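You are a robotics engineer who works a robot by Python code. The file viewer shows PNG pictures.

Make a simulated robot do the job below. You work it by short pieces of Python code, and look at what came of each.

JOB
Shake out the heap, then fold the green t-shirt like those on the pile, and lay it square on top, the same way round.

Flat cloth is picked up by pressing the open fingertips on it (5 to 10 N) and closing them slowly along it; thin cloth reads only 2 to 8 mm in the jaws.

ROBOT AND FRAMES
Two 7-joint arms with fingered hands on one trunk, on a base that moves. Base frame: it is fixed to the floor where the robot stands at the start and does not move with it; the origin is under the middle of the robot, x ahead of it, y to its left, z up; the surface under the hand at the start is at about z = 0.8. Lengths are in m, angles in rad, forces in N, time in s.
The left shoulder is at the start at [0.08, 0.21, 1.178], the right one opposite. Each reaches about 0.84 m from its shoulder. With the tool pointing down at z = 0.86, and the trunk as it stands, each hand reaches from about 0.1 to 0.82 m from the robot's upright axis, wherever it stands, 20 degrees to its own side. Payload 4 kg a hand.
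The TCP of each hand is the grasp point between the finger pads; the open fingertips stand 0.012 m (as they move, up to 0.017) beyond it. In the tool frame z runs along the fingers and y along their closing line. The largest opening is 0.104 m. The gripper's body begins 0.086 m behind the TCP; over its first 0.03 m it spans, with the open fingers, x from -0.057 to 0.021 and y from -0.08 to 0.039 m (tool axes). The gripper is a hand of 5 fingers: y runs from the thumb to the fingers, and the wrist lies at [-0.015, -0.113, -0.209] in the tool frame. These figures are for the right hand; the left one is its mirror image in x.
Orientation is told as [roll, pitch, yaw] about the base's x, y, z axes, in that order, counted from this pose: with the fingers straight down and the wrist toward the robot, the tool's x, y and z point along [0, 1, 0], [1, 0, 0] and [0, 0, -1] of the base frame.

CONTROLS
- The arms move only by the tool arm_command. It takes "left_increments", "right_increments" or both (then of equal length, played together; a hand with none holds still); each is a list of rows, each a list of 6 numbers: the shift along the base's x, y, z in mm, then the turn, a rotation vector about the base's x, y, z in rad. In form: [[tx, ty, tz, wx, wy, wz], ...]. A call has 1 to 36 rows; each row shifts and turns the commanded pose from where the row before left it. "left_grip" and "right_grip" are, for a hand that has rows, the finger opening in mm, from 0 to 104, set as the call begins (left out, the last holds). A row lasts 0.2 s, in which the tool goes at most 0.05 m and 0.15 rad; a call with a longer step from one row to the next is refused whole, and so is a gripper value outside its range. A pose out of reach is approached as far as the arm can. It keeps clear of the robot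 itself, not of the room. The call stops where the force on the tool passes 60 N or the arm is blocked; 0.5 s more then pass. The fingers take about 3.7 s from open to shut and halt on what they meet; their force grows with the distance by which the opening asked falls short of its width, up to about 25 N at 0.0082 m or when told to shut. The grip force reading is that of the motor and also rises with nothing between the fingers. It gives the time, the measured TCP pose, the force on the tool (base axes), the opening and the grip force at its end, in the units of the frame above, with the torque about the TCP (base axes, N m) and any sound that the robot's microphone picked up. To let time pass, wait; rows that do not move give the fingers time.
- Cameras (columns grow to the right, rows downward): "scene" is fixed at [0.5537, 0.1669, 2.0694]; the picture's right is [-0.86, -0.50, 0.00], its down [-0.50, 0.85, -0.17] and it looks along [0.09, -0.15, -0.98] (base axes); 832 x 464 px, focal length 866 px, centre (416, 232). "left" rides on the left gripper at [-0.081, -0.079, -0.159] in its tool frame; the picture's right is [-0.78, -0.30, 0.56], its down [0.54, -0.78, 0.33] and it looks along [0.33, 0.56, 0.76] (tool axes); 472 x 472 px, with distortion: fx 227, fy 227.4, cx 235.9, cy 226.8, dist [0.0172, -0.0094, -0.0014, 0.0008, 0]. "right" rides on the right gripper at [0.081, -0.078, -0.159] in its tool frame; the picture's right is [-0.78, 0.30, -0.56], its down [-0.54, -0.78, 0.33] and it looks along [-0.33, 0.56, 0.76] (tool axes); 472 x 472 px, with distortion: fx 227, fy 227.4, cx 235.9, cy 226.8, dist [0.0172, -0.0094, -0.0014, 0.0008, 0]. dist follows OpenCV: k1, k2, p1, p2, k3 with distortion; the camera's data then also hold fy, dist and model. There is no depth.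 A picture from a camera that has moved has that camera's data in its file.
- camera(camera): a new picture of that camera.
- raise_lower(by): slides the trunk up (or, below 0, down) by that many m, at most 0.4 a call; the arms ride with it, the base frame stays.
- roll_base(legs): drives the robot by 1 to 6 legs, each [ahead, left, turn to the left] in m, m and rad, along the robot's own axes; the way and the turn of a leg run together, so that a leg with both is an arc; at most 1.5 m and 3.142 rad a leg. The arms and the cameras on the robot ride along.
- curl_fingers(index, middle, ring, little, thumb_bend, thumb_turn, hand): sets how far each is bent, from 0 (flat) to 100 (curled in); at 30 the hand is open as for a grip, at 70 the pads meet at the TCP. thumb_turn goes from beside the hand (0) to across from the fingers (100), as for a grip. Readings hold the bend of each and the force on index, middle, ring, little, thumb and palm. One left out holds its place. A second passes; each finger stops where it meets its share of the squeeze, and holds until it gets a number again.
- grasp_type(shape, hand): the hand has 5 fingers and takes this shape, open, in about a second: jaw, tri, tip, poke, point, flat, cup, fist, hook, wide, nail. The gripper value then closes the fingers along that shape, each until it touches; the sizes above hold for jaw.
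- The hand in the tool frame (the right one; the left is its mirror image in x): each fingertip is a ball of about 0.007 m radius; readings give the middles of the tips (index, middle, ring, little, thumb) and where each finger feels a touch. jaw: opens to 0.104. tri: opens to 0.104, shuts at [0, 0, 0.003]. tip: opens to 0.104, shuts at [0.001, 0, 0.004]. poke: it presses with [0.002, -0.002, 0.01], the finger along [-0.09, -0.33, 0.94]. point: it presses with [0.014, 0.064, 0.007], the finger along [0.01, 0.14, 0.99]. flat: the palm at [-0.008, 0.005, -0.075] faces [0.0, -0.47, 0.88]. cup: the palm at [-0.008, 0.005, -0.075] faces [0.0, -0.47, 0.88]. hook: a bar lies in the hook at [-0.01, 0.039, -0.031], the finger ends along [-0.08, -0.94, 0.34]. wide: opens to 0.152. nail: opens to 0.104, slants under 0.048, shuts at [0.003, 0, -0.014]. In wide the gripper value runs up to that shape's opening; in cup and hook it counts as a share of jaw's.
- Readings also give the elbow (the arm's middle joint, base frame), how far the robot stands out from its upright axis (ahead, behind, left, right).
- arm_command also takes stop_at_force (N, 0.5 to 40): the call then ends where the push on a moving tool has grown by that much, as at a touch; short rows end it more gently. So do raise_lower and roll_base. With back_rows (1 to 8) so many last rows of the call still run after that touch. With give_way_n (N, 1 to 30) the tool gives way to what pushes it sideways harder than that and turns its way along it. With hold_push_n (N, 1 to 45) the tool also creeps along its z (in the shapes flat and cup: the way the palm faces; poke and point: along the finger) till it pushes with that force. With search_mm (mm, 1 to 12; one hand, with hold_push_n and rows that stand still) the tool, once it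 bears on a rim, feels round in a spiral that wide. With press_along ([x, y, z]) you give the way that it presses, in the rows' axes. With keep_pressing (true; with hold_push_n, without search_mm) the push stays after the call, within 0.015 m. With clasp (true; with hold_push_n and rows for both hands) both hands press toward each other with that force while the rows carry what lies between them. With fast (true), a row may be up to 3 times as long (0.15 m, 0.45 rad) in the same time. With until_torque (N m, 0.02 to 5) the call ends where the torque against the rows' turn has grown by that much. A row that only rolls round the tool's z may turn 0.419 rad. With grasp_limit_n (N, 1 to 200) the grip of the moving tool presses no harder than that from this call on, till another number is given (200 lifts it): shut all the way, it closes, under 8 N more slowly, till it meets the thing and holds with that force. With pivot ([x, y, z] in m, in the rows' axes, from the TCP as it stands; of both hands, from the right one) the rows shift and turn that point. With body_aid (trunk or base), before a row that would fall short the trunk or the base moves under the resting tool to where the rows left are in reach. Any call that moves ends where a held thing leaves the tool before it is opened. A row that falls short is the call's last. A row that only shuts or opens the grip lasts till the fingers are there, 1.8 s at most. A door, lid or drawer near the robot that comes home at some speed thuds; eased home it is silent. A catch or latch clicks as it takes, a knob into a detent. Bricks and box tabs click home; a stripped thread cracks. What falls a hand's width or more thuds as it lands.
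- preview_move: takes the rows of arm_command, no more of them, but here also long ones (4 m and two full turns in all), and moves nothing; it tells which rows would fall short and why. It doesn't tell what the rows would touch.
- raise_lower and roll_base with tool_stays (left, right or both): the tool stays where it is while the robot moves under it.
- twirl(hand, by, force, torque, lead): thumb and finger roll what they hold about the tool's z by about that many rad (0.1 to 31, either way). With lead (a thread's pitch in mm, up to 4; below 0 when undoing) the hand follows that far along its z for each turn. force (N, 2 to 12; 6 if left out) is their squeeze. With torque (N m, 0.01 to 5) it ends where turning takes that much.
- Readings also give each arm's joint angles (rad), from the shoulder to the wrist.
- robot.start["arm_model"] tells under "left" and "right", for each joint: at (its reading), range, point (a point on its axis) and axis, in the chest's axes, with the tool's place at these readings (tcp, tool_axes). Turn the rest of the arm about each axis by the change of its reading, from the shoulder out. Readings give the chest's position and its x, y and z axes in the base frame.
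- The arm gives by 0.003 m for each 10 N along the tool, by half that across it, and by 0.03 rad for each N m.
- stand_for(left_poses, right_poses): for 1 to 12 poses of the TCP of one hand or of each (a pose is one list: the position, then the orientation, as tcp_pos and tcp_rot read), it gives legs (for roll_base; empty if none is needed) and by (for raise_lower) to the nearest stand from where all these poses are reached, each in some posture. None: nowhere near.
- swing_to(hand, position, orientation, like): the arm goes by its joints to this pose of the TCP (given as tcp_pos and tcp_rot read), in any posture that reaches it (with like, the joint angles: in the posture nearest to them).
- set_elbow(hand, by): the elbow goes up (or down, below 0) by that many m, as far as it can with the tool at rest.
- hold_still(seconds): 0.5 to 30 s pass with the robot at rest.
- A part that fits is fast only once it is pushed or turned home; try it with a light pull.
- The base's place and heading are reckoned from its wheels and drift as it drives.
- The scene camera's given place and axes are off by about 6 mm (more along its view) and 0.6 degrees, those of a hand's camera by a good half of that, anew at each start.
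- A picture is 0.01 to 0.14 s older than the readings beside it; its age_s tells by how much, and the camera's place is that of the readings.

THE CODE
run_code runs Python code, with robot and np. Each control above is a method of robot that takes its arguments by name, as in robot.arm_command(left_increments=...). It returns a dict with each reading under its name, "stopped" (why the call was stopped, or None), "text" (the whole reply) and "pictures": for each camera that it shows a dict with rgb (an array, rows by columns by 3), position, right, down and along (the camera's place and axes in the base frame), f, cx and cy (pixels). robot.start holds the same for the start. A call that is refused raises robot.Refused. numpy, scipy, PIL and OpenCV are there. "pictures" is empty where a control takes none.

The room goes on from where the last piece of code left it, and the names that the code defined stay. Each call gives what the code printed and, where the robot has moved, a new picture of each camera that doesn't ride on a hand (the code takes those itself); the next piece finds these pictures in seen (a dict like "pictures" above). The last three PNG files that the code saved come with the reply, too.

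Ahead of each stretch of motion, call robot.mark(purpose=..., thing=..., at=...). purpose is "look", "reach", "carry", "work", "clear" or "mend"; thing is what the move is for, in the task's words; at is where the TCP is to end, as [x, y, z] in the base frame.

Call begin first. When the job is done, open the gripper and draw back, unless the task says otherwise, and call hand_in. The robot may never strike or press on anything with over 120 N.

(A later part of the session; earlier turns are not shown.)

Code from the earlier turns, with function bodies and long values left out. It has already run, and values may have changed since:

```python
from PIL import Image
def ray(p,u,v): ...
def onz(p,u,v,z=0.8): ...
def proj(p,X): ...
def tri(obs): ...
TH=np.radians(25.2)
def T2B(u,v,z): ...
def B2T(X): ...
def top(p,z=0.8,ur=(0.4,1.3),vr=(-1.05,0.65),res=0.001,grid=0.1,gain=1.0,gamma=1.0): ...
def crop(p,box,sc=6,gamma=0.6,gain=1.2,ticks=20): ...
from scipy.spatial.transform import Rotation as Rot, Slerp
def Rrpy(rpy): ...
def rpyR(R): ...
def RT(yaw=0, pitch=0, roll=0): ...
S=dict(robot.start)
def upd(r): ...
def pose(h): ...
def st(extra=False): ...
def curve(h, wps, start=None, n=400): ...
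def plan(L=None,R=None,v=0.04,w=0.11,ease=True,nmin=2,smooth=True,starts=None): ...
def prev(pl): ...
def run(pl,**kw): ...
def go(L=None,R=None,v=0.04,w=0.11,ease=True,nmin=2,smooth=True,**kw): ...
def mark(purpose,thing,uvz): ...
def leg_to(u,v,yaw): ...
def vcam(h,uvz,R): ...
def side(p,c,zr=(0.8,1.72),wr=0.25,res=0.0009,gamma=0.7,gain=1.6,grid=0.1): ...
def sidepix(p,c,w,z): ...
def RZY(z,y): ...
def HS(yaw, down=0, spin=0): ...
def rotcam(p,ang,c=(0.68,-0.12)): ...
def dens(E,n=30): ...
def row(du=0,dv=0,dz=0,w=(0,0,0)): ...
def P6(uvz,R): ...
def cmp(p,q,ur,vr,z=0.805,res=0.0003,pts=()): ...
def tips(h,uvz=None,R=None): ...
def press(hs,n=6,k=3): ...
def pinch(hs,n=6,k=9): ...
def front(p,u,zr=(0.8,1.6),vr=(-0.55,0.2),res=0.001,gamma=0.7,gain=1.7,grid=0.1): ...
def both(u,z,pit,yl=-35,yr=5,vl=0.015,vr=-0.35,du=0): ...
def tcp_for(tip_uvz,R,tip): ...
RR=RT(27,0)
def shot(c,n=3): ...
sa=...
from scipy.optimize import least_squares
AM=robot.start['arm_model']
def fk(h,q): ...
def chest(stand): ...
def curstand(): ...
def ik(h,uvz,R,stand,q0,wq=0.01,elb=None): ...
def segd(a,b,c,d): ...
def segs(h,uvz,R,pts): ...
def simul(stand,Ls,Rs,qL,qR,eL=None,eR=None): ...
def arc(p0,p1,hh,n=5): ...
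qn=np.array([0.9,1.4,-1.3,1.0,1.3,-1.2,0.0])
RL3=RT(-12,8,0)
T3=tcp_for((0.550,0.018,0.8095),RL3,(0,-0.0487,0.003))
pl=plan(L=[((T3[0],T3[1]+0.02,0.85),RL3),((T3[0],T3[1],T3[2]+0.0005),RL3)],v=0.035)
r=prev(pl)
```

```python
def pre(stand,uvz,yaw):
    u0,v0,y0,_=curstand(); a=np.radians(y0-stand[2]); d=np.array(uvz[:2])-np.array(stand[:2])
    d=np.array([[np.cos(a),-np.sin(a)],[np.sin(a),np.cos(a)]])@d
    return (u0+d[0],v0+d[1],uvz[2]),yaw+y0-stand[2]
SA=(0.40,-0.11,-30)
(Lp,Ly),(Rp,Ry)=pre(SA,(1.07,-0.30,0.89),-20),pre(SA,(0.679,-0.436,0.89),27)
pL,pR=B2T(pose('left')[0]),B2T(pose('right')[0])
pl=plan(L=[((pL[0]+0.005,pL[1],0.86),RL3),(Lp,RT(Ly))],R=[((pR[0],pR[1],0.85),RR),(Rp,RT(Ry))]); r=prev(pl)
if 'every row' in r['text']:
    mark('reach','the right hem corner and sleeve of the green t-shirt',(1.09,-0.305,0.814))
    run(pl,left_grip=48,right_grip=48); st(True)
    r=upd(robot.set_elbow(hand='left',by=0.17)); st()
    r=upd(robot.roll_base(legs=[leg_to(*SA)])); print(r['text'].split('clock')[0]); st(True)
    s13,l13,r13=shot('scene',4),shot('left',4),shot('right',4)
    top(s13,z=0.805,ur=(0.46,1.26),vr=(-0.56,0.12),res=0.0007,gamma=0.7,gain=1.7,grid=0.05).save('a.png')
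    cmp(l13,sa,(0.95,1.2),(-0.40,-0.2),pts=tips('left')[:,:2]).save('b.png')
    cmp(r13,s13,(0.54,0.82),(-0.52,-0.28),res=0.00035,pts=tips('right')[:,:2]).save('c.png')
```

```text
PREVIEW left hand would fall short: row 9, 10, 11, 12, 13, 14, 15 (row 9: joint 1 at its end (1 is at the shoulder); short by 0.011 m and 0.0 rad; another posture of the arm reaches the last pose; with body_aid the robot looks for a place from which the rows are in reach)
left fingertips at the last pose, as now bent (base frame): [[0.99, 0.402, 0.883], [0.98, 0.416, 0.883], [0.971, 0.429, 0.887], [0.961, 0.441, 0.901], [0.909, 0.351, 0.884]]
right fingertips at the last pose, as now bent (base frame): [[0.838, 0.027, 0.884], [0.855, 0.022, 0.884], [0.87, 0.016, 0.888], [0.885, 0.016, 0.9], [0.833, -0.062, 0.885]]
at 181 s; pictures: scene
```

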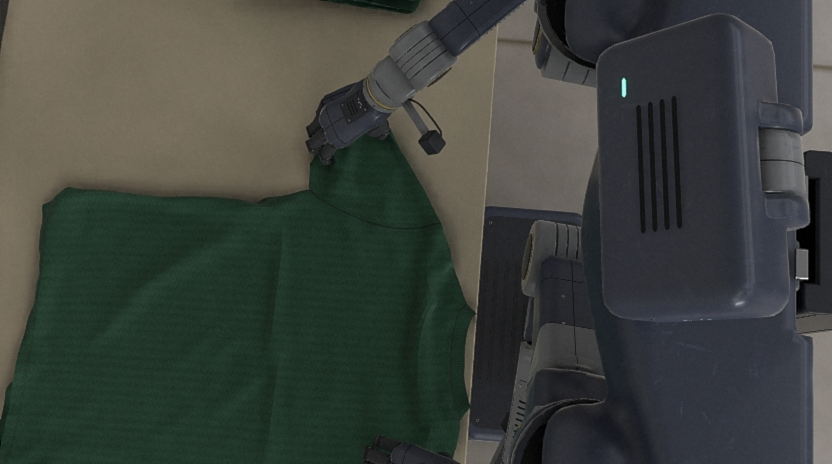

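```python
(Lp,Ly),(Rp,Ry)=pre(SA,(1.07,-0.30,0.91),-20),pre(SA,(0.679,-0.436,0.89),27)
qd,e,pts=ik('left',Lp,RT(Ly),curstand(),np.array([0.3,1.4,-1.6,0.8,1.1,-0.9,0.8]),elb=1.2); print(np.round(qd,2),e,np.round(pts[3],2))
pl=plan(L=[((pL[0]+0.005,pL[1],0.86),RL3),((0.68,0.0,0.93),RT(-5,3))],R=[((pR[0],pR[1],0.85),RR),(Rp,RT(Ry))]); r=prev(pl)
if 'every row' in r['text']:
    mark('reach','the right hem corner and sleeve of the green t-shirt',(1.09,-0.305,0.814))
    run(pl,left_grip=48,right_grip=48); st(True)
    r=upd(robot.swing_to(hand='left',position=T2B(*Lp).tolist(),orientation=rpyR(RT(Ly)).tolist(),like=qd.tolist())); print(r['text'].split('clock')[0]); st(True)
```

```text
[ 0.43  1.36 -1.77  1.01  0.92 -0.9   1.07] 3.15673243072739e-06 [0.68 0.12 1.2 ]
PREVIEW every row is in reach
left fingertips at the last pose, as now bent (base frame): [[0.66, 0.301, 0.926], [0.654, 0.317, 0.926], [0.648, 0.332, 0.93], [0.642, 0.345, 0.944], [0.568, 0.273, 0.921]]
right fingertips at the last pose, as now bent (base frame): [[0.838, 0.027, 0.884], [0.855, 0.022, 0.884], [0.87, 0.016, 0.888], [0.885, 0.016, 0.9], [0.833, -0.062, 0.885]]
rows 8 wall 14.8 | 
t 182.4 stopped stopped in row 3 (right hand): the held thing left the tool; the commanded pose is now the measured one base [ 0.35  -0.232] 0.1 chest z 1.2569
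  left UVZ [0.5797 0.0096 0.8695] yaw,pitch,roll [-11.2   7.8   0.1] F [ 0.2  0.1 -0.9] gap 0.0443 gf 0.1 [0.1, 0.0, 0.0, 0.0, 0.0, 0.0] elb [ 0.41 -0.25  1.06]
    q [1.501, -0.78, -0.068, 2.295, 0.733, -1.585, -1.663] tips [[-0.0061, 0.0271, 0.0042], [0.0119, 0.0315, 0.0041], [0.0271, 0.0306, 0.0017], [0.0434, 0.0336, -0.012], [-0.0002, -0.0272, 0.0034]]
  right UVZ [ 0.6904 -0.4316  0.8558] yaw,pitch,roll [30.3 -0.4 -0.2] F [ 1.8  1.4 -1.4] gap 0.0445 gf 0.1 [0.0, 0.0, 0.0, 0.0, 0.0, 0.0] elb [ 0.37 -0.69  1.1 ]
    q [-1.401, -0.962, 0.913, 2.098, 0.618, -0.791, 0.157] tips [[0.006, 0.0311, 0.0033], [-0.0106, 0.0303, 0.0043], [-0.0272, 0.0324, 0.0006], [-0.0434, 0.0338, -0.0138], [-0.0002, -0.0311, 0.0027]]

t 187.1 stopped None base [ 0.35  -0.232] 0.1 chest z 1.2563
  left UVZ [ 1.0212 -0.0612  0.9093] yaw,pitch,roll [10.  -0.3  0.2] F [-1.6 -0.3 -1.9] gap 0.0481 gf 0.0 [0.1, 0.0, 0.0, 0.0, 0.1, 0.1] elb [0.68 0.12 1.18]
    q [0.442, 1.321, -1.688, 1.037, 0.85, -0.946, 1.04] tips [[-0.0058, 0.0311, 0.004], [0.0119, 0.0315, 0.0041], [0.0271, 0.0306, 0.0017], [0.0434, 0.0336, -0.012], [0.0, -0.0308, 0.0026]]
  right UVZ [ 0.6903 -0.431   0.8561] yaw,pitch,roll [30.2 -0.4 -0.2] F [ 0.5 -2.5 -0.7] gap 0.0472 gf 0.1 [0.0, 0.0, 0.0, 0.1, 0.0, 0.0] elb [ 0.37 -0.69  1.1 ]
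    q [-1.396, -0.965, 0.909, 2.103, 0.614, -0.789, 0.159] tips [[0.006, 0.0311, 0.0033], [-0.0106, 0.0309, 0.0039], [-0.0272, 0.0324, 0.0006], [-0.0434, 0.0338, -0.0138], [0.0, -0.032, 0.0033]]
at 187 s; pictures: scene
```

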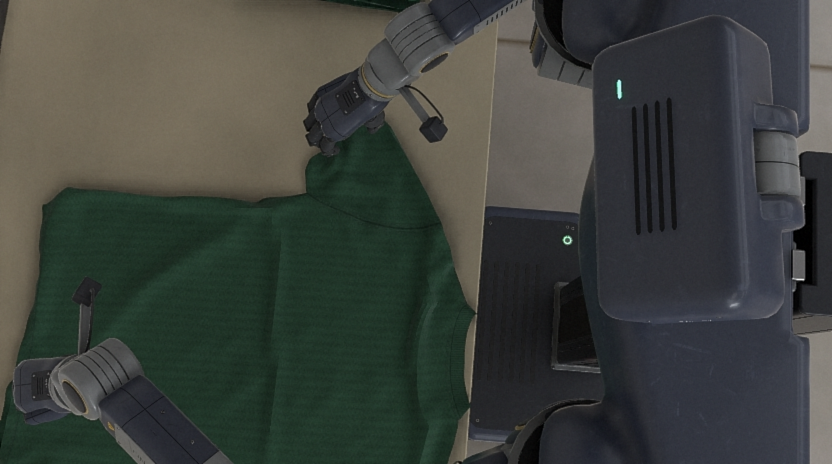

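```python
r=go(R=[(Rp,RT(Ry))])
if not r['stopped']:
    r=upd(robot.roll_base(legs=[leg_to(*SA)])); print(r['text'].split('clock')[0]); st(True)
    s13,l13,r13=shot('scene',4),shot('left',4),shot('right',4)
    top(s13,z=0.805,ur=(0.46,1.26),vr=(-0.56,0.12),res=0.0007,gamma=0.7,gain=1.7,grid=0.05).save('a.png')
    cmp(l13,sa,(0.95,1.2),(-0.40,-0.2),pts=tips('left')[:,:2]).save('b.png')
    cmp(r13,s13,(0.54,0.82),(-0.52,-0.28),res=0.00035,pts=tips('right')[:,:2]).save('c.png')
```

```text
rows 6 wall 3.1 | 

t 191.1 stopped None base [ 0.397 -0.108] -30.3 chest z 1.2565
  left UVZ [ 1.065  -0.3015  0.9089] yaw,pitch,roll [-20.4  -0.3   0.2] F [-0.1  0.6 -1.7] gap 0.0481 gf 0.0 [0.1, 0.0, 0.0, 0.0, 0.0, 0.0] elb [0.86 0.03 1.18]
    q [0.443, 1.319, -1.688, 1.038, 0.848, -0.948, 1.042] tips [[-0.0058, 0.0311, 0.004], [0.0119, 0.0315, 0.0041], [0.0271, 0.0306, 0.0017], [0.0434, 0.0336, -0.012], [0.0, -0.0308, 0.0026]]
  right UVZ [ 0.6732 -0.4359  0.8897] yaw,pitch,roll [26.8 -0.   0. ] F [ 3.  -0.3 -0.8] gap 0.0472 gf 0.0 [0.0, 0.0, 0.0, 0.0, 0.0, 0.0] elb [ 0.28 -0.54  1.06]
    q [-1.834, -0.824, 1.407, 1.897, 1.072, -1.077, -0.435] tips [[0.006, 0.0311, 0.0033], [-0.0106, 0.0309, 0.0039], [-0.0272, 0.0324, 0.0006], [-0.0434, 0.0338, -0.0138], [0.0, -0.032, 0.0033]]
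at 191 s; pictures: scene, a.png, b.png, c.png
```

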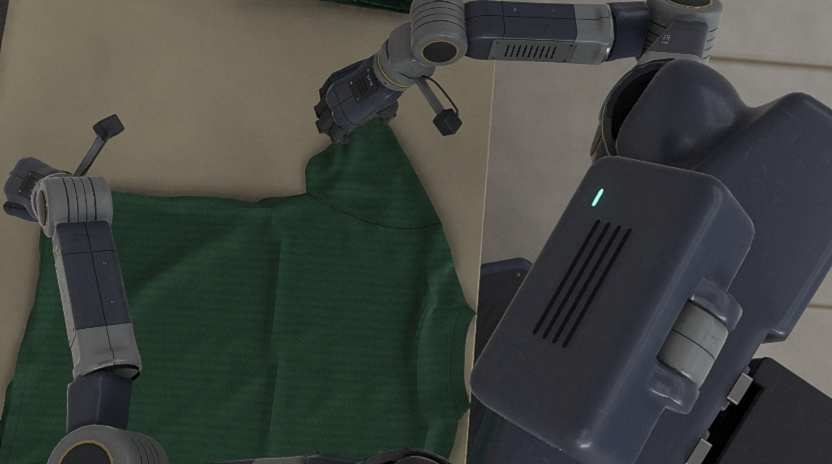

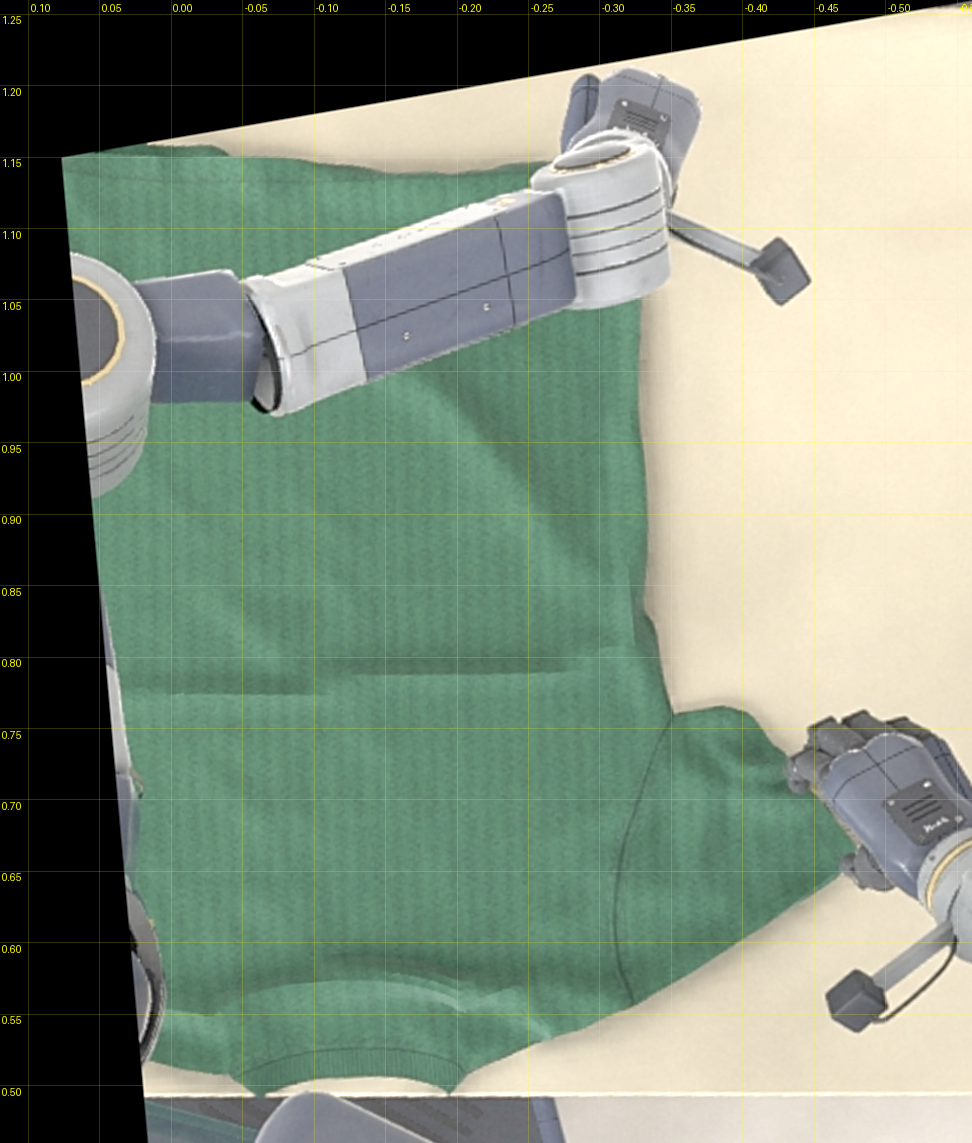

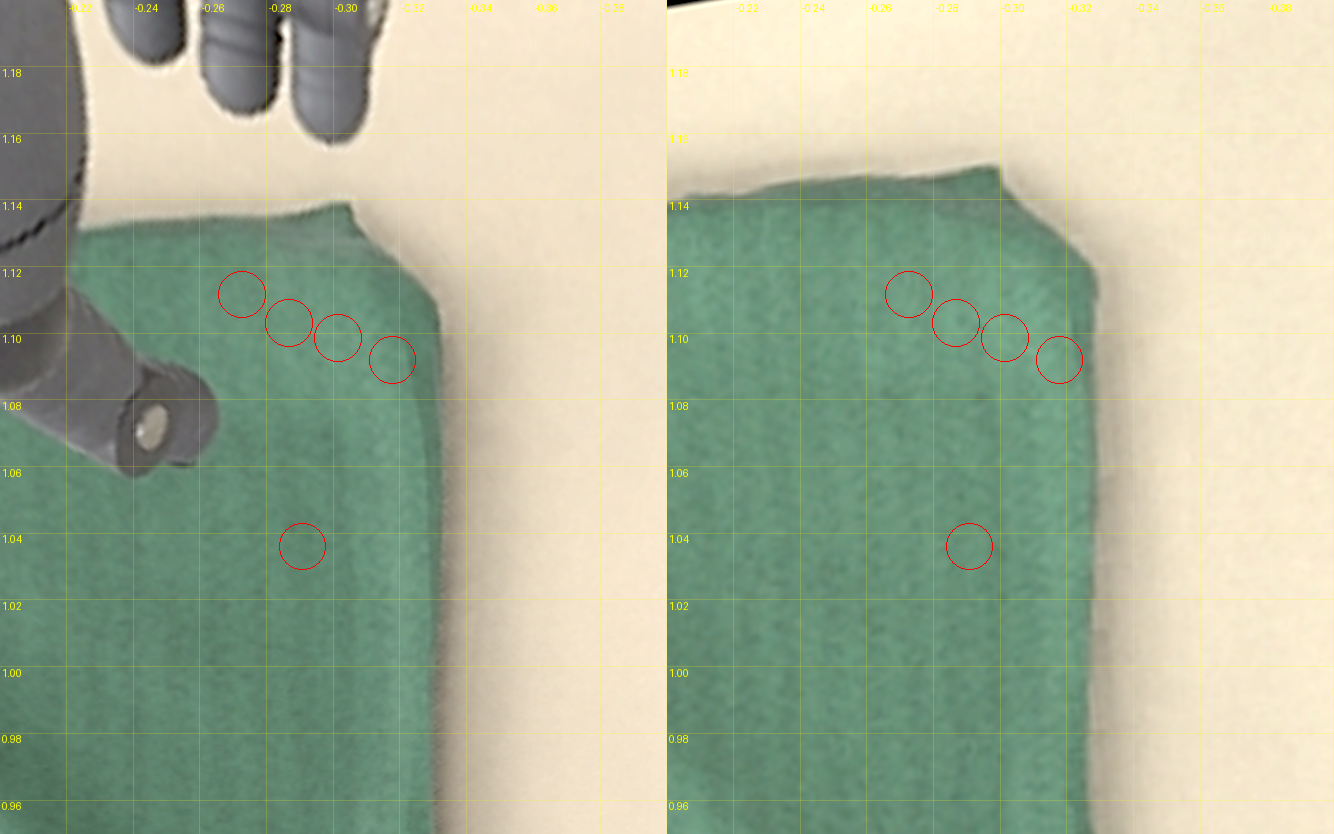

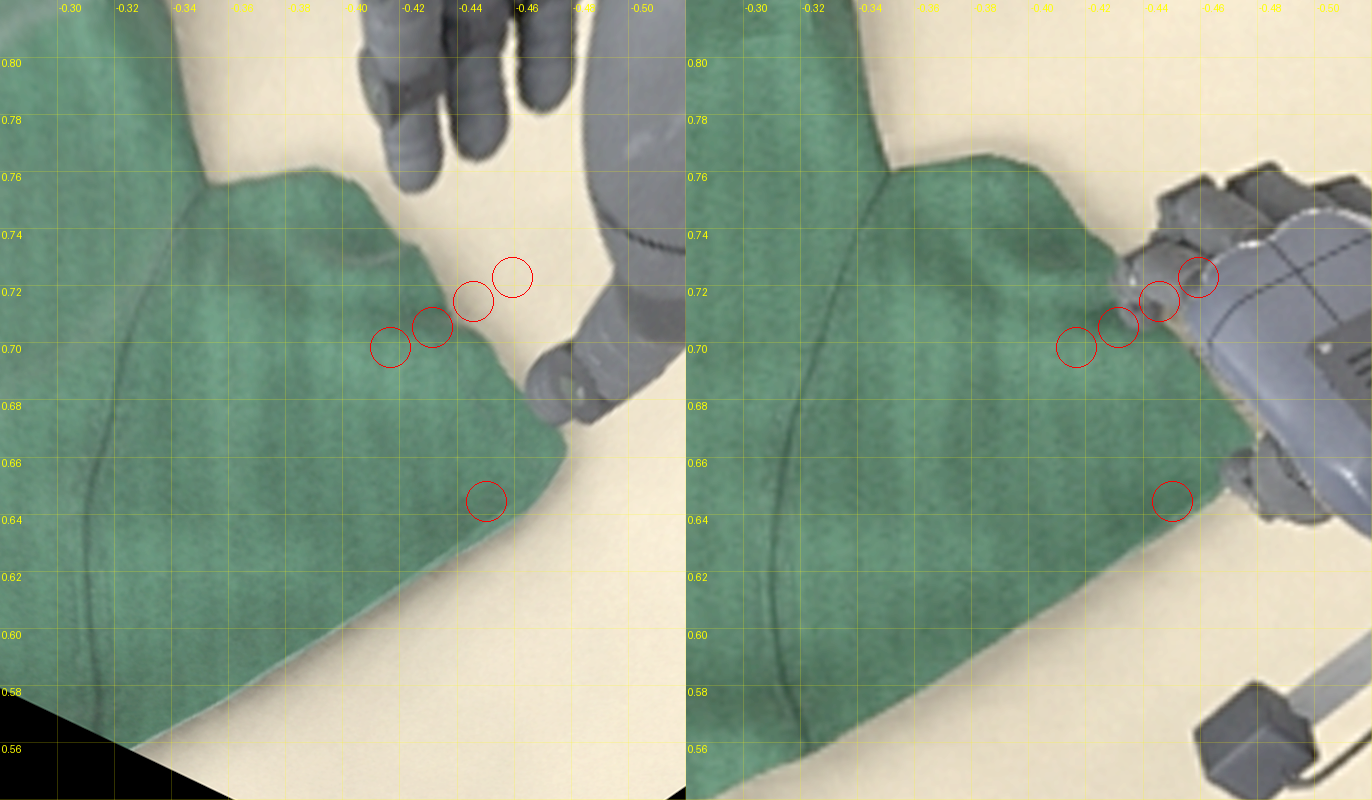

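```python
def foldpath(p0,p1,hh,R0_,R1_,n=7,zend=0.828):
    pts=arc((p0[0],p0[1],0.816),(p1[0],p1[1],zend),hh,n)[1:]
    sl=Slerp([0,1],Rot.from_matrix([R0_,R1_]))
    return [(p,sl(t).as_matrix()) for p,t in zip(pts,np.linspace(0,1,n)[1:])]
L0,L1=(1.08,-0.312),(1.072,-0.146); Rr0,Rr1=(0.68,-0.437),(0.663,-0.058)
for ye in(30,15,0):
    Lf=foldpath(L0,L1,0.058,RT(-8),RT(-8)); Rf=foldpath(Rr0,Rr1,0.135,RT(30),RT(ye))
    r=robot.preview_move(**plan(L=[((*L0,0.814),RT(-8))]+Lf,R=[((*Rr0,0.814),RT(30))]+Rf,v=0.035)); print(ye,r['text'].split('fingertips')[0])
```

```text
30 right hand would fall short: row 7, 8, 9, 10 (row 7: joint 1 at its end (1 is at the shoulder); short by 0.019 m and 0.0 rad; another posture of the arm reaches the last pose; with body_aid the robot looks for a place from which the rows are in reach)
left 
15 right hand would fall short: row 7, 8, 9, 10 (row 7: joint 1 at its end (1 is at the shoulder); short by 0.005 m and 0.0 rad; another posture of the arm reaches the last pose; with body_aid the robot looks for a place from which the rows are in reach)
left 
0 right hand would fall short: row 8, 9 (row 8: joint 1 at its end (1 is at the shoulder); short by 0.02 m and 0.017 rad; another posture of the arm reaches the last pose; with body_aid the robot looks for a place from which the rows are in reach)
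left
at 191 s; pictures: scene
```

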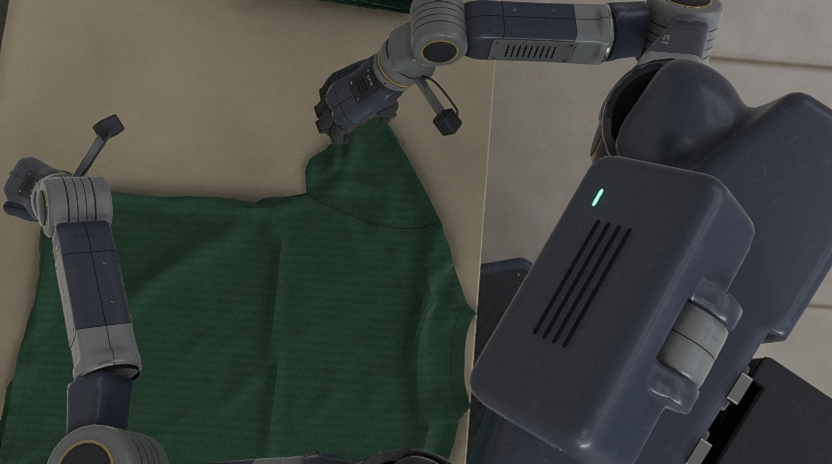

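```python
q0=np.array(S['right_joint angles']); stn=curstand()
for el in(1.08,1.15,1.22):
    qd,e,pts=ik('right',(0.68,-0.437,0.88),RT(30),stn,np.array([1.0,1.0,-1.5,1.9,1.0,-1.1,-0.4]),elb=el); print(el,np.round(qd,2),round(e,4),np.round(pts[3],2))
    c,C=chest(stn); print('  swing',[np.round(B2T(C@fk('right',q0+(qd-q0)*t)[0]+c),2).tolist() for t in(0.25,0.5,0.75)])
    Lf=foldpath(L0,L1,0.058,RT(-8),RT(-8)); Rf=foldpath(Rr0,Rr1,0.135,RT(30),RT(30))
    simul(stn,Lf,Rf,np.array(S['left_joint angles']),qd)
```

```text
1.08 [ 1.23  0.92 -1.78  1.82  1.17 -0.97 -0.47] 0.0 [ 0.29 -0.56  1.08]
  swing [[0.63, -0.23, 0.86], [0.75, -0.15, 1.01], [0.8, -0.23, 1.05]]
 L [ 0.3  1.2 -1.7  0.8  0.8 -0.9  1.3] 0.0 [ 0.85 -0.01  1.15] | R [ 1.2  0.9 -1.8  1.9  1.1 -1.  -0.4] 0.0 [ 0.3  -0.56  1.07] gap 0.29
 L [ 0.4  1.2 -1.7  1.   0.7 -1.   1.3] 0.0 [0.86 0.03 1.17] | R [ 1.1  0.9 -1.7  2.1  0.9 -1.2 -0. ] 0.0 [ 0.34 -0.56  1.07] gap 0.29
 L [ 0.6  1.3 -1.8  1.1  0.7 -1.   1.3] 0.0 [0.86 0.07 1.17] | R [ 0.7  0.8 -1.6  2.2  0.6 -1.3  0.3] 0.0 [ 0.41 -0.53  1.04] gap 0.27
 L [ 0.7  1.3 -1.8  1.2  0.7 -1.   1.2] 0.0 [0.85 0.11 1.17] | R [ 0.3  0.7 -1.6  2.1  0.4 -1.4  0.6] 0.0 [ 0.48 -0.48  1.02] gap 0.22
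 L [ 0.8  1.2 -1.8  1.2  0.7 -0.9  1.2] 0.0 [0.84 0.13 1.16] | R [-0.   0.6 -1.6  1.9  0.2 -1.3  0.7] 0.0 [ 0.5  -0.43  1.01] gap 0.22
 L [ 0.8  1.2 -1.9  1.2  0.6 -0.8  1.2] 0.0 [0.83 0.13 1.15] | R [-0.1  0.5 -1.6  1.7  0.1 -1.2  0.8] 0.0 [ 0.49 -0.41  1.  ] gap 0.27
1.15 [ 1.15  1.17 -1.94  1.82  1.3  -0.73 -0.36] 0.0 [ 0.31 -0.61  1.15]
  swing [[0.66, -0.19, 0.88], [0.77, -0.11, 1.08], [0.81, -0.18, 1.09]]
 L [ 0.3  1.2 -1.7  0.8  0.8 -0.9  1.3] 0.0 [ 0.85 -0.01  1.15] | R [ 1.1  1.1 -1.9  1.9  1.2 -0.8 -0.2] 0.0 [ 0.32 -0.6   1.14] gap 0.29
 L [ 0.4  1.2 -1.7  1.   0.7 -1.   1.3] 0.0 [0.86 0.03 1.17] | R [ 1.   1.1 -1.8  2.1  1.  -1.   0.1] 0.0 [ 0.35 -0.6   1.13] gap 0.29
 L [ 0.6  1.3 -1.8  1.1  0.7 -1.   1.3] 0.0 [0.86 0.07 1.17] | R [ 0.7  1.  -1.7  2.2  0.7 -1.2  0.5] 0.0 [ 0.44 -0.57  1.1 ] gap 0.27
 L [ 0.7  1.3 -1.8  1.2  0.7 -1.   1.2] 0.0 [0.85 0.11 1.17] | R [ 0.2  0.9 -1.7  2.1  0.5 -1.3  0.8] 0.0 [ 0.51 -0.5   1.07] gap 0.22
 L [ 0.8  1.2 -1.8  1.2  0.7 -0.9  1.2] 0.0 [0.84 0.13 1.16] | R [-0.   0.8 -1.7  1.9  0.3 -1.3  0.9] 0.0 [ 0.53 -0.44  1.04] gap 0.22
 L [ 0.8  1.2 -1.9  1.2  0.6 -0.8  1.2] 0.0 [0.83 0.13 1.15] | R [-0.1  0.7 -1.7  1.7  0.1 -1.2  1. ] 0.0 [ 0.52 -0.42  1.02] gap 0.27
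1.22 [ 1.03  1.39 -2.1   1.82  1.42 -0.49 -0.27] 0.0 [ 0.34 -0.63  1.21]
  swing [[0.67, -0.16, 0.91], [0.77, -0.07, 1.14], [0.8, -0.12, 1.12]]
 L [ 0.3  1.2 -1.7  0.8  0.8 -0.9  1.3] 0.0 [ 0.85 -0.01  1.15] | R [ 1.   1.4 -2.1  1.9  1.2 -0.5 -0.1] 0.0 [ 0.35 -0.63  1.2 ] gap 0.29
 L [ 0.4  1.2 -1.7  1.   0.7 -1.   1.3] 0.0 [0.86 0.03 1.17] | R [ 0.9  1.3 -1.9  2.1  1.  -0.8  0.3] 0.0 [ 0.37 -0.62  1.19] gap 0.29
 L [ 0.6  1.3 -1.8  1.1  0.7 -1.   1.3] 0.0 [0.86 0.07 1.17] | R [ 0.6  1.2 -1.8  2.2  0.7 -1.1  0.7] 0.0 [ 0.46 -0.59  1.15] gap 0.27
 L [ 0.7  1.3 -1.8  1.2  0.7 -1.   1.2] 0.0 [0.85 0.11 1.17] | R [ 0.2  1.  -1.8  2.1  0.5 -1.3  0.9] 0.0 [ 0.54 -0.52  1.11] gap 0.22
 L [ 0.8  1.2 -1.8  1.2  0.7 -0.9  1.2] 0.0 [0.84 0.13 1.16] | R [-0.1  0.9 -1.8  1.9  0.3 -1.3  1. ] 0.0 [ 0.57 -0.45  1.08] gap 0.22
 L [ 0.8  1.2 -1.9  1.2  0.6 -0.8  1.2] 0.0 [0.83 0.13 1.15] | R [-0.2  0.8 -1.8  1.7  0.2 -1.1  1.1] 0.0 [ 0.56 -0.43  1.05] gap 0.27
at 191 s; pictures: none, as the robot has not moved
```

```python
for hh in(0.135,0.10):
  for mid,end in[((30,0,0),(30,0,0)),((10,0,0),(20,0,0)),((10,20,0),(15,10,0)),((20,-15,0),(20,0,0)),((15,0,25),(15,0,15)),((15,0,-20),(15,0,0)),((50,20,0),(50,0,0))]:
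    pts=arc((*Rr0,0.816),(*Rr1,0.828),hh,7)[1:]
    sl=Slerp([0,0.4,1],Rot.from_matrix([RT(30),RT(*mid),RT(*end)]))
    Rf=[(p,sl(t).as_matrix()) for p,t in zip(pts,np.linspace(0,1,7)[1:])]
    Lf=foldpath(L0,L1,0.058,RT(-8),RT(-8))
    r=robot.preview_move(**plan(L=[((*L0,0.814),RT(-8))]+Lf,R=[((*Rr0,0.814),RT(30))]+Rf,v=0.03)); print(hh,mid,end,r['text'].split('fingertips')[0][:150].split('another')[0].strip())
```

```text
0.135 (30, 0, 0) (30, 0, 0) right hand would fall short: row 8, 9, 10, 11 (row 8: joint 1 at its end (1 is at the shoulder); short by 0.01 m and 0.0 rad;
0.135 (10, 0, 0) (20, 0, 0) right hand would fall short: row 10 (row 10: joint 1 at its end (1 is at the shoulder); short by 0.018 m and 0.035 rad;
0.135 (10, 20, 0) (15, 10, 0) every row is in reach
left
0.135 (20, -15, 0) (20, 0, 0) right hand would fall short: row 6, 7, 8, 9, 10 (row 6: joint 1 at its end (1 is at the shoulder); short by 0.009 m and 0.017 rad;
0.135 (15, 0, 25) (15, 0, 15) right hand would fall short: row 8, 10, 12 (row 8: joint 1 at its end (1 is at the shoulder); short by 0.029 m and 0.07 rad;
0.135 (15, 0, -20) (15, 0, 0) every row is in reach
left
0.135 (50, 20, 0) (50, 0, 0) every row is in reach
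left
0.1 (30, 0, 0) (30, 0, 0) right hand would fall short: row 9 (row 9: joint 1 at its end (1 is at the shoulder); short by 0.01 m and 0.0 rad;
0.1 (10, 0, 0) (20, 0, 0) every row is in reach
left
0.1 (10, 20, 0) (15, 10, 0) every row is in reach
left
0.1 (20, -15, 0) (20, 0, 0) right hand would fall short: row 6, 7, 8, 9 (row 6: joint 1 at its end (1 is at the shoulder); short by 0.012 m and 0.017 rad;
0.1 (15, 0, 25) (15, 0, 15) right hand would fall short: row 8 (row 8: joint 1 at its end (1 is at the shoulder); short by 0.02 m and 0.052 rad;
0.1 (15, 0, -20) (15, 0, 0) every row is in reach
left
0.1 (50, 20, 0) (50, 0, 0) every row is in reach
left
at 191 s; pictures: scene
```

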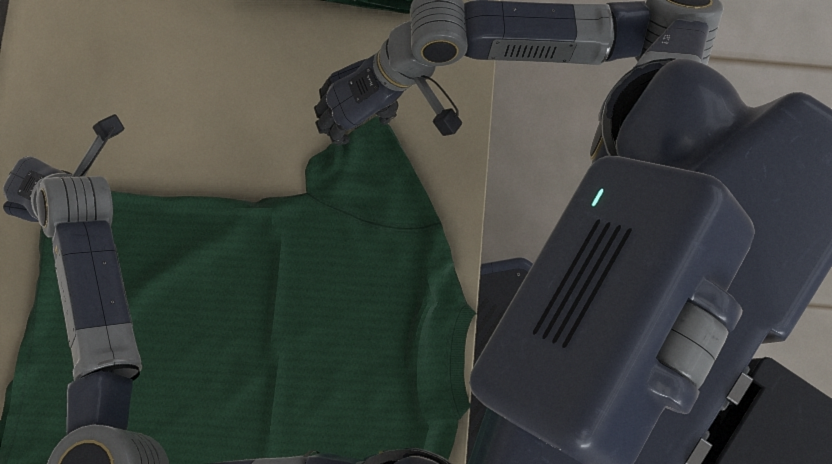

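```python
def grab(L=None,R=None,n=7,v=0.025,k=10):
    hs=[h for h,x in(('left',L),('right',R)) if x]
    r=go(L=L,R=R,v=v)
    if r['stopped']: st(); return False
    r=press(hs,n,3); st()
    if r['stopped']: return False
    if min(S[h+'_contact_force'][2] for h in hs)<4: r=press(hs,n,3); st()
    if min(S[h+'_contact_force'][2] for h in hs)<3.5: return False
    r=pinch(hs,n,k); st(True); return not r['stopped']
def hands2(name='c.png',sc=3):
    l,r_=shot('left',1),shot('right',1)
    Image.fromarray(np.hstack([crop(l,(120,150,380,410),sc,0.7,1.6,50),crop(r_,(100,150,360,410),sc,0.7,1.6,50)])).save(name); return l,r_
ok=grab(L=[((*L0,0.84),RT(-8)),((*L0,0.8135),RT(-8))],R=[((*Rr0,0.84),RT(30)),((*Rr0,0.8135),RT(30))]); print(ok)
hands2()
```

```text
rows 6 wall 10.7 | 
rows 3 wall 16.3 | 
t 194.0 stopped None base [ 0.397 -0.108] -30.3 chest z 1.2563
  left UVZ [ 1.0804 -0.3124  0.8131] yaw,pitch,roll [-7.9  0.5  0.1] F [-1.1  1.2  6.9] gap 0.0479 gf 0.0 [0.0, 0.0, 0.1, 0.0, 0.1, 0.0] elb [ 0.84 -0.04  1.14]
  right UVZ [ 0.6801 -0.4371  0.8132] yaw,pitch,roll [30.1  0.4  0.1] F [ 1.2 -0.5  7.8] gap 0.0482 gf 0.1 [0.0, 0.1, 0.1, 0.0, 0.1, 0.0] elb [ 0.29 -0.51  1.03]
rows 10 wall 83.1 | 
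t 198.3 stopped None base [ 0.397 -0.108] -30.3 chest z 1.2562
  left UVZ [ 1.0793 -0.3131  0.8137] yaw,pitch,roll [-7.9  0.1  0. ] F [-3.3  0.   6.7] gap 0.0 gf 24.9 [0.1, 0.0, 0.0, 0.0, 0.1, 0.0] elb [ 0.84 -0.04  1.14]
    q [0.199, 1.159, -1.7, 0.623, 0.747, -0.834, 1.251] tips [[-0.005, 0.0039, 0.0042], [0.0113, 0.0037, 0.0037], [0.0281, 0.0012, 0.0018], [0.0431, 0.0022, -0.012], [0.0011, -0.012, 0.0039]]
  right UVZ [ 0.6797 -0.4369  0.8144] yaw,pitch,roll [30.1  0.3  0.1] F [ 2.2 -0.2  7.2] gap 0.0 gf 25.1 [0.0, 0.0, 0.1, 0.1, 0.0, 0.0] elb [ 0.29 -0.51  1.03]
    q [-1.82, -0.682, 1.34, 1.676, 1.061, -0.972, -0.691] tips [[0.0063, 0.0062, 0.0048], [-0.0119, 0.0064, 0.0052], [-0.0282, 0.0008, -0.0002], [-0.0417, 0.0018, -0.0119], [0.0005, -0.0095, 0.0043]]
True
at 198 s; pictures: scene, c.png
```

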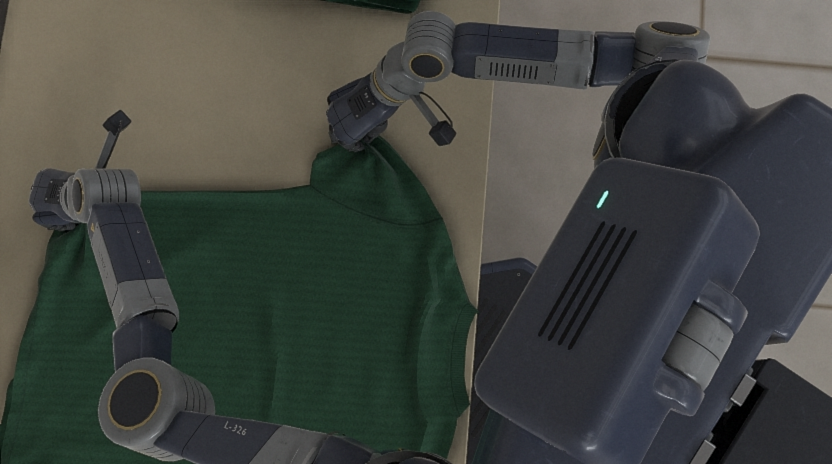

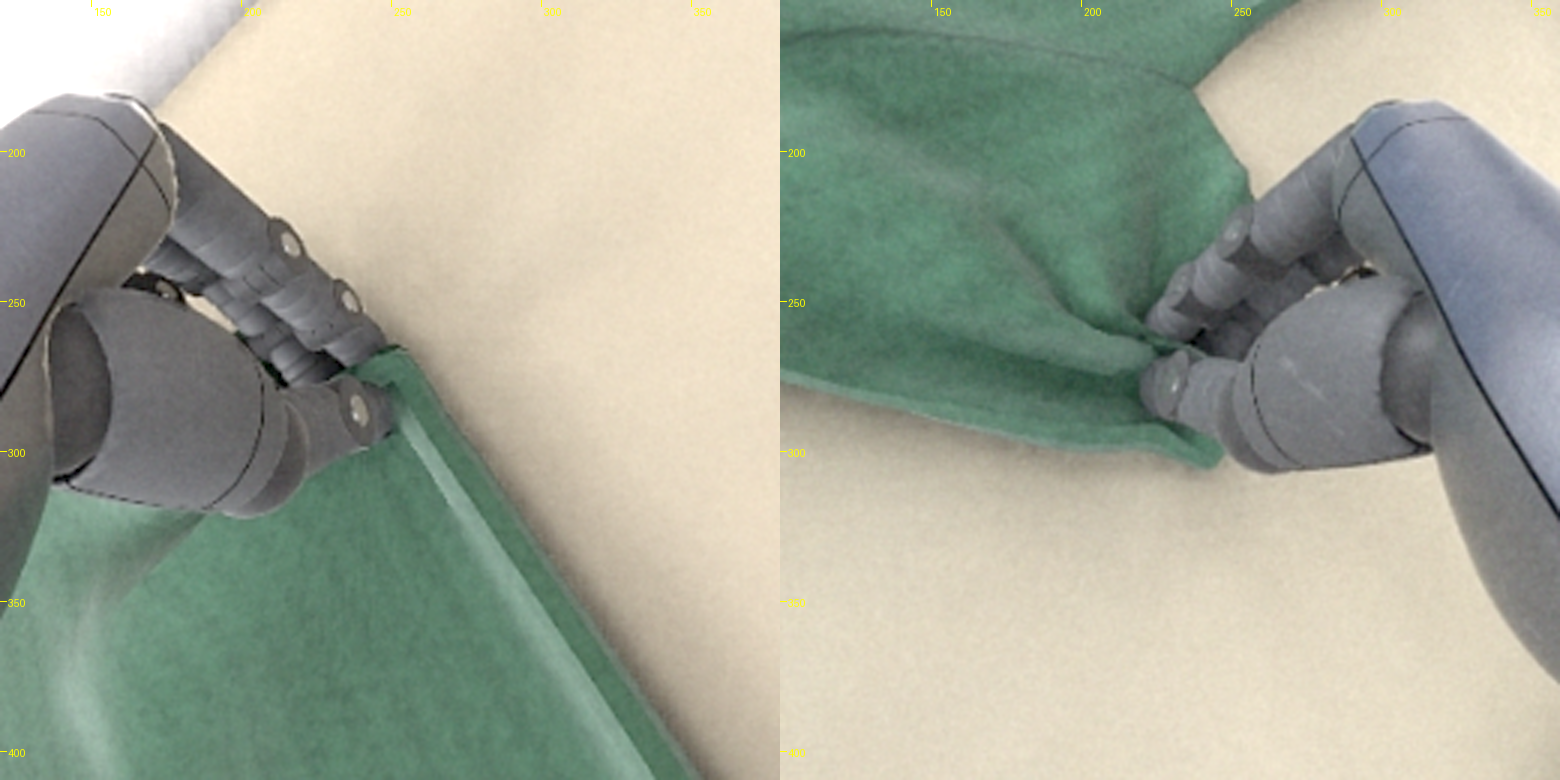

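```python
def turnpath(p0,p1,hh,Rs,zend=0.84,n=8):
    pts=arc((p0[0],p0[1],0.816),(p1[0],p1[1],zend),hh,n)[1:]
    sl=Slerp([0,0.4,1],Rot.from_matrix(Rs))
    return [(p,sl(t).as_matrix()) for p,t in zip(pts,np.linspace(0,1,n)[1:])]
Lf=turnpath(L0,(1.063,-0.153),0.045,[RT(-8),RT(-8,5),RT(-8,0)],zend=0.838); Rf=turnpath(Rr0,(0.664,-0.066),0.115,[RT(30),RT(10,20),RT(10,8)],zend=0.845)
pl=plan(L=Lf,R=Rf,v=0.03); r=prev(pl)
if 'every row' in r['text']:
    mark('work','the green t-shirt (fold the right side in)',(0.664,-0.06,0.83))
    run(pl); st(True)
    sa=shot('scene',2); top(sa,z=0.808,ur=(0.46,1.26),vr=(-0.56,0.12),res=0.0007,gamma=0.7,gain=1.7,grid=0.05).save('a.png')
    l,r_=shot('left',2),shot('right',2)
    Image.fromarray(np.hstack([crop(l,(0,0,472,472),2,0.7,1.4,50),crop(r_,(0,0,472,472),2,0.7,1.4,50)])).save('c.png')
```

```text
PREVIEW every row is in reach
left fingertips at the last pose, as now bent (base frame): [[1.032, 0.312, 0.829], [1.026, 0.327, 0.829], [1.019, 0.342, 0.832], [1.016, 0.357, 0.845], [1.015, 0.313, 0.829]]
right fingertips at the last pose, as now bent (base frame): [[0.631, 0.232, 0.837], [0.641, 0.218, 0.837], [0.645, 0.201, 0.841], [0.653, 0.19, 0.854], [0.622, 0.219, 0.836]]
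rows 18 wall 84.1 | 
t 202.9 stopped None base [ 0.397 -0.108] -30.3 chest z 1.256
  left UVZ [ 1.0632 -0.1519  0.8333] yaw,pitch,roll [-7.9 -0.   0.1] F [ 1.1  2.4 -0.3] gap 0.0 gf 25.4 [0.1, 0.0, 0.0, 0.0, 0.0, 0.1] elb [0.84 0.13 1.16]
    q [0.817, 1.208, -1.887, 1.253, 0.614, -0.881, 1.307] tips [[-0.0055, 0.0031, 0.0055], [0.0115, 0.0028, 0.0042], [0.0281, 0.0012, 0.0018], [0.0431, 0.0022, -0.012], [0.0011, -0.012, 0.0039]]
  right UVZ [ 0.6647 -0.0652  0.8409] yaw,pitch,roll [9.9 7.7 0.1] F [ 3.5 -1.5  0.5] gap 0.0 gf 24.9 [0.0, 0.0, 0.0, 0.0, 0.0, 0.2] elb [ 0.35 -0.34  0.96]
    q [-1.41, 0.035, -0.047, 1.731, -0.545, -1.197, 0.81] tips [[0.0063, 0.0062, 0.0048], [-0.0119, 0.0064, 0.0052], [-0.0282, 0.0008, -0.0002], [-0.0417, 0.0018, -0.0119], [-0.0002, -0.0077, 0.0042]]
at 203 s; pictures: scene, a.png, c.png
```

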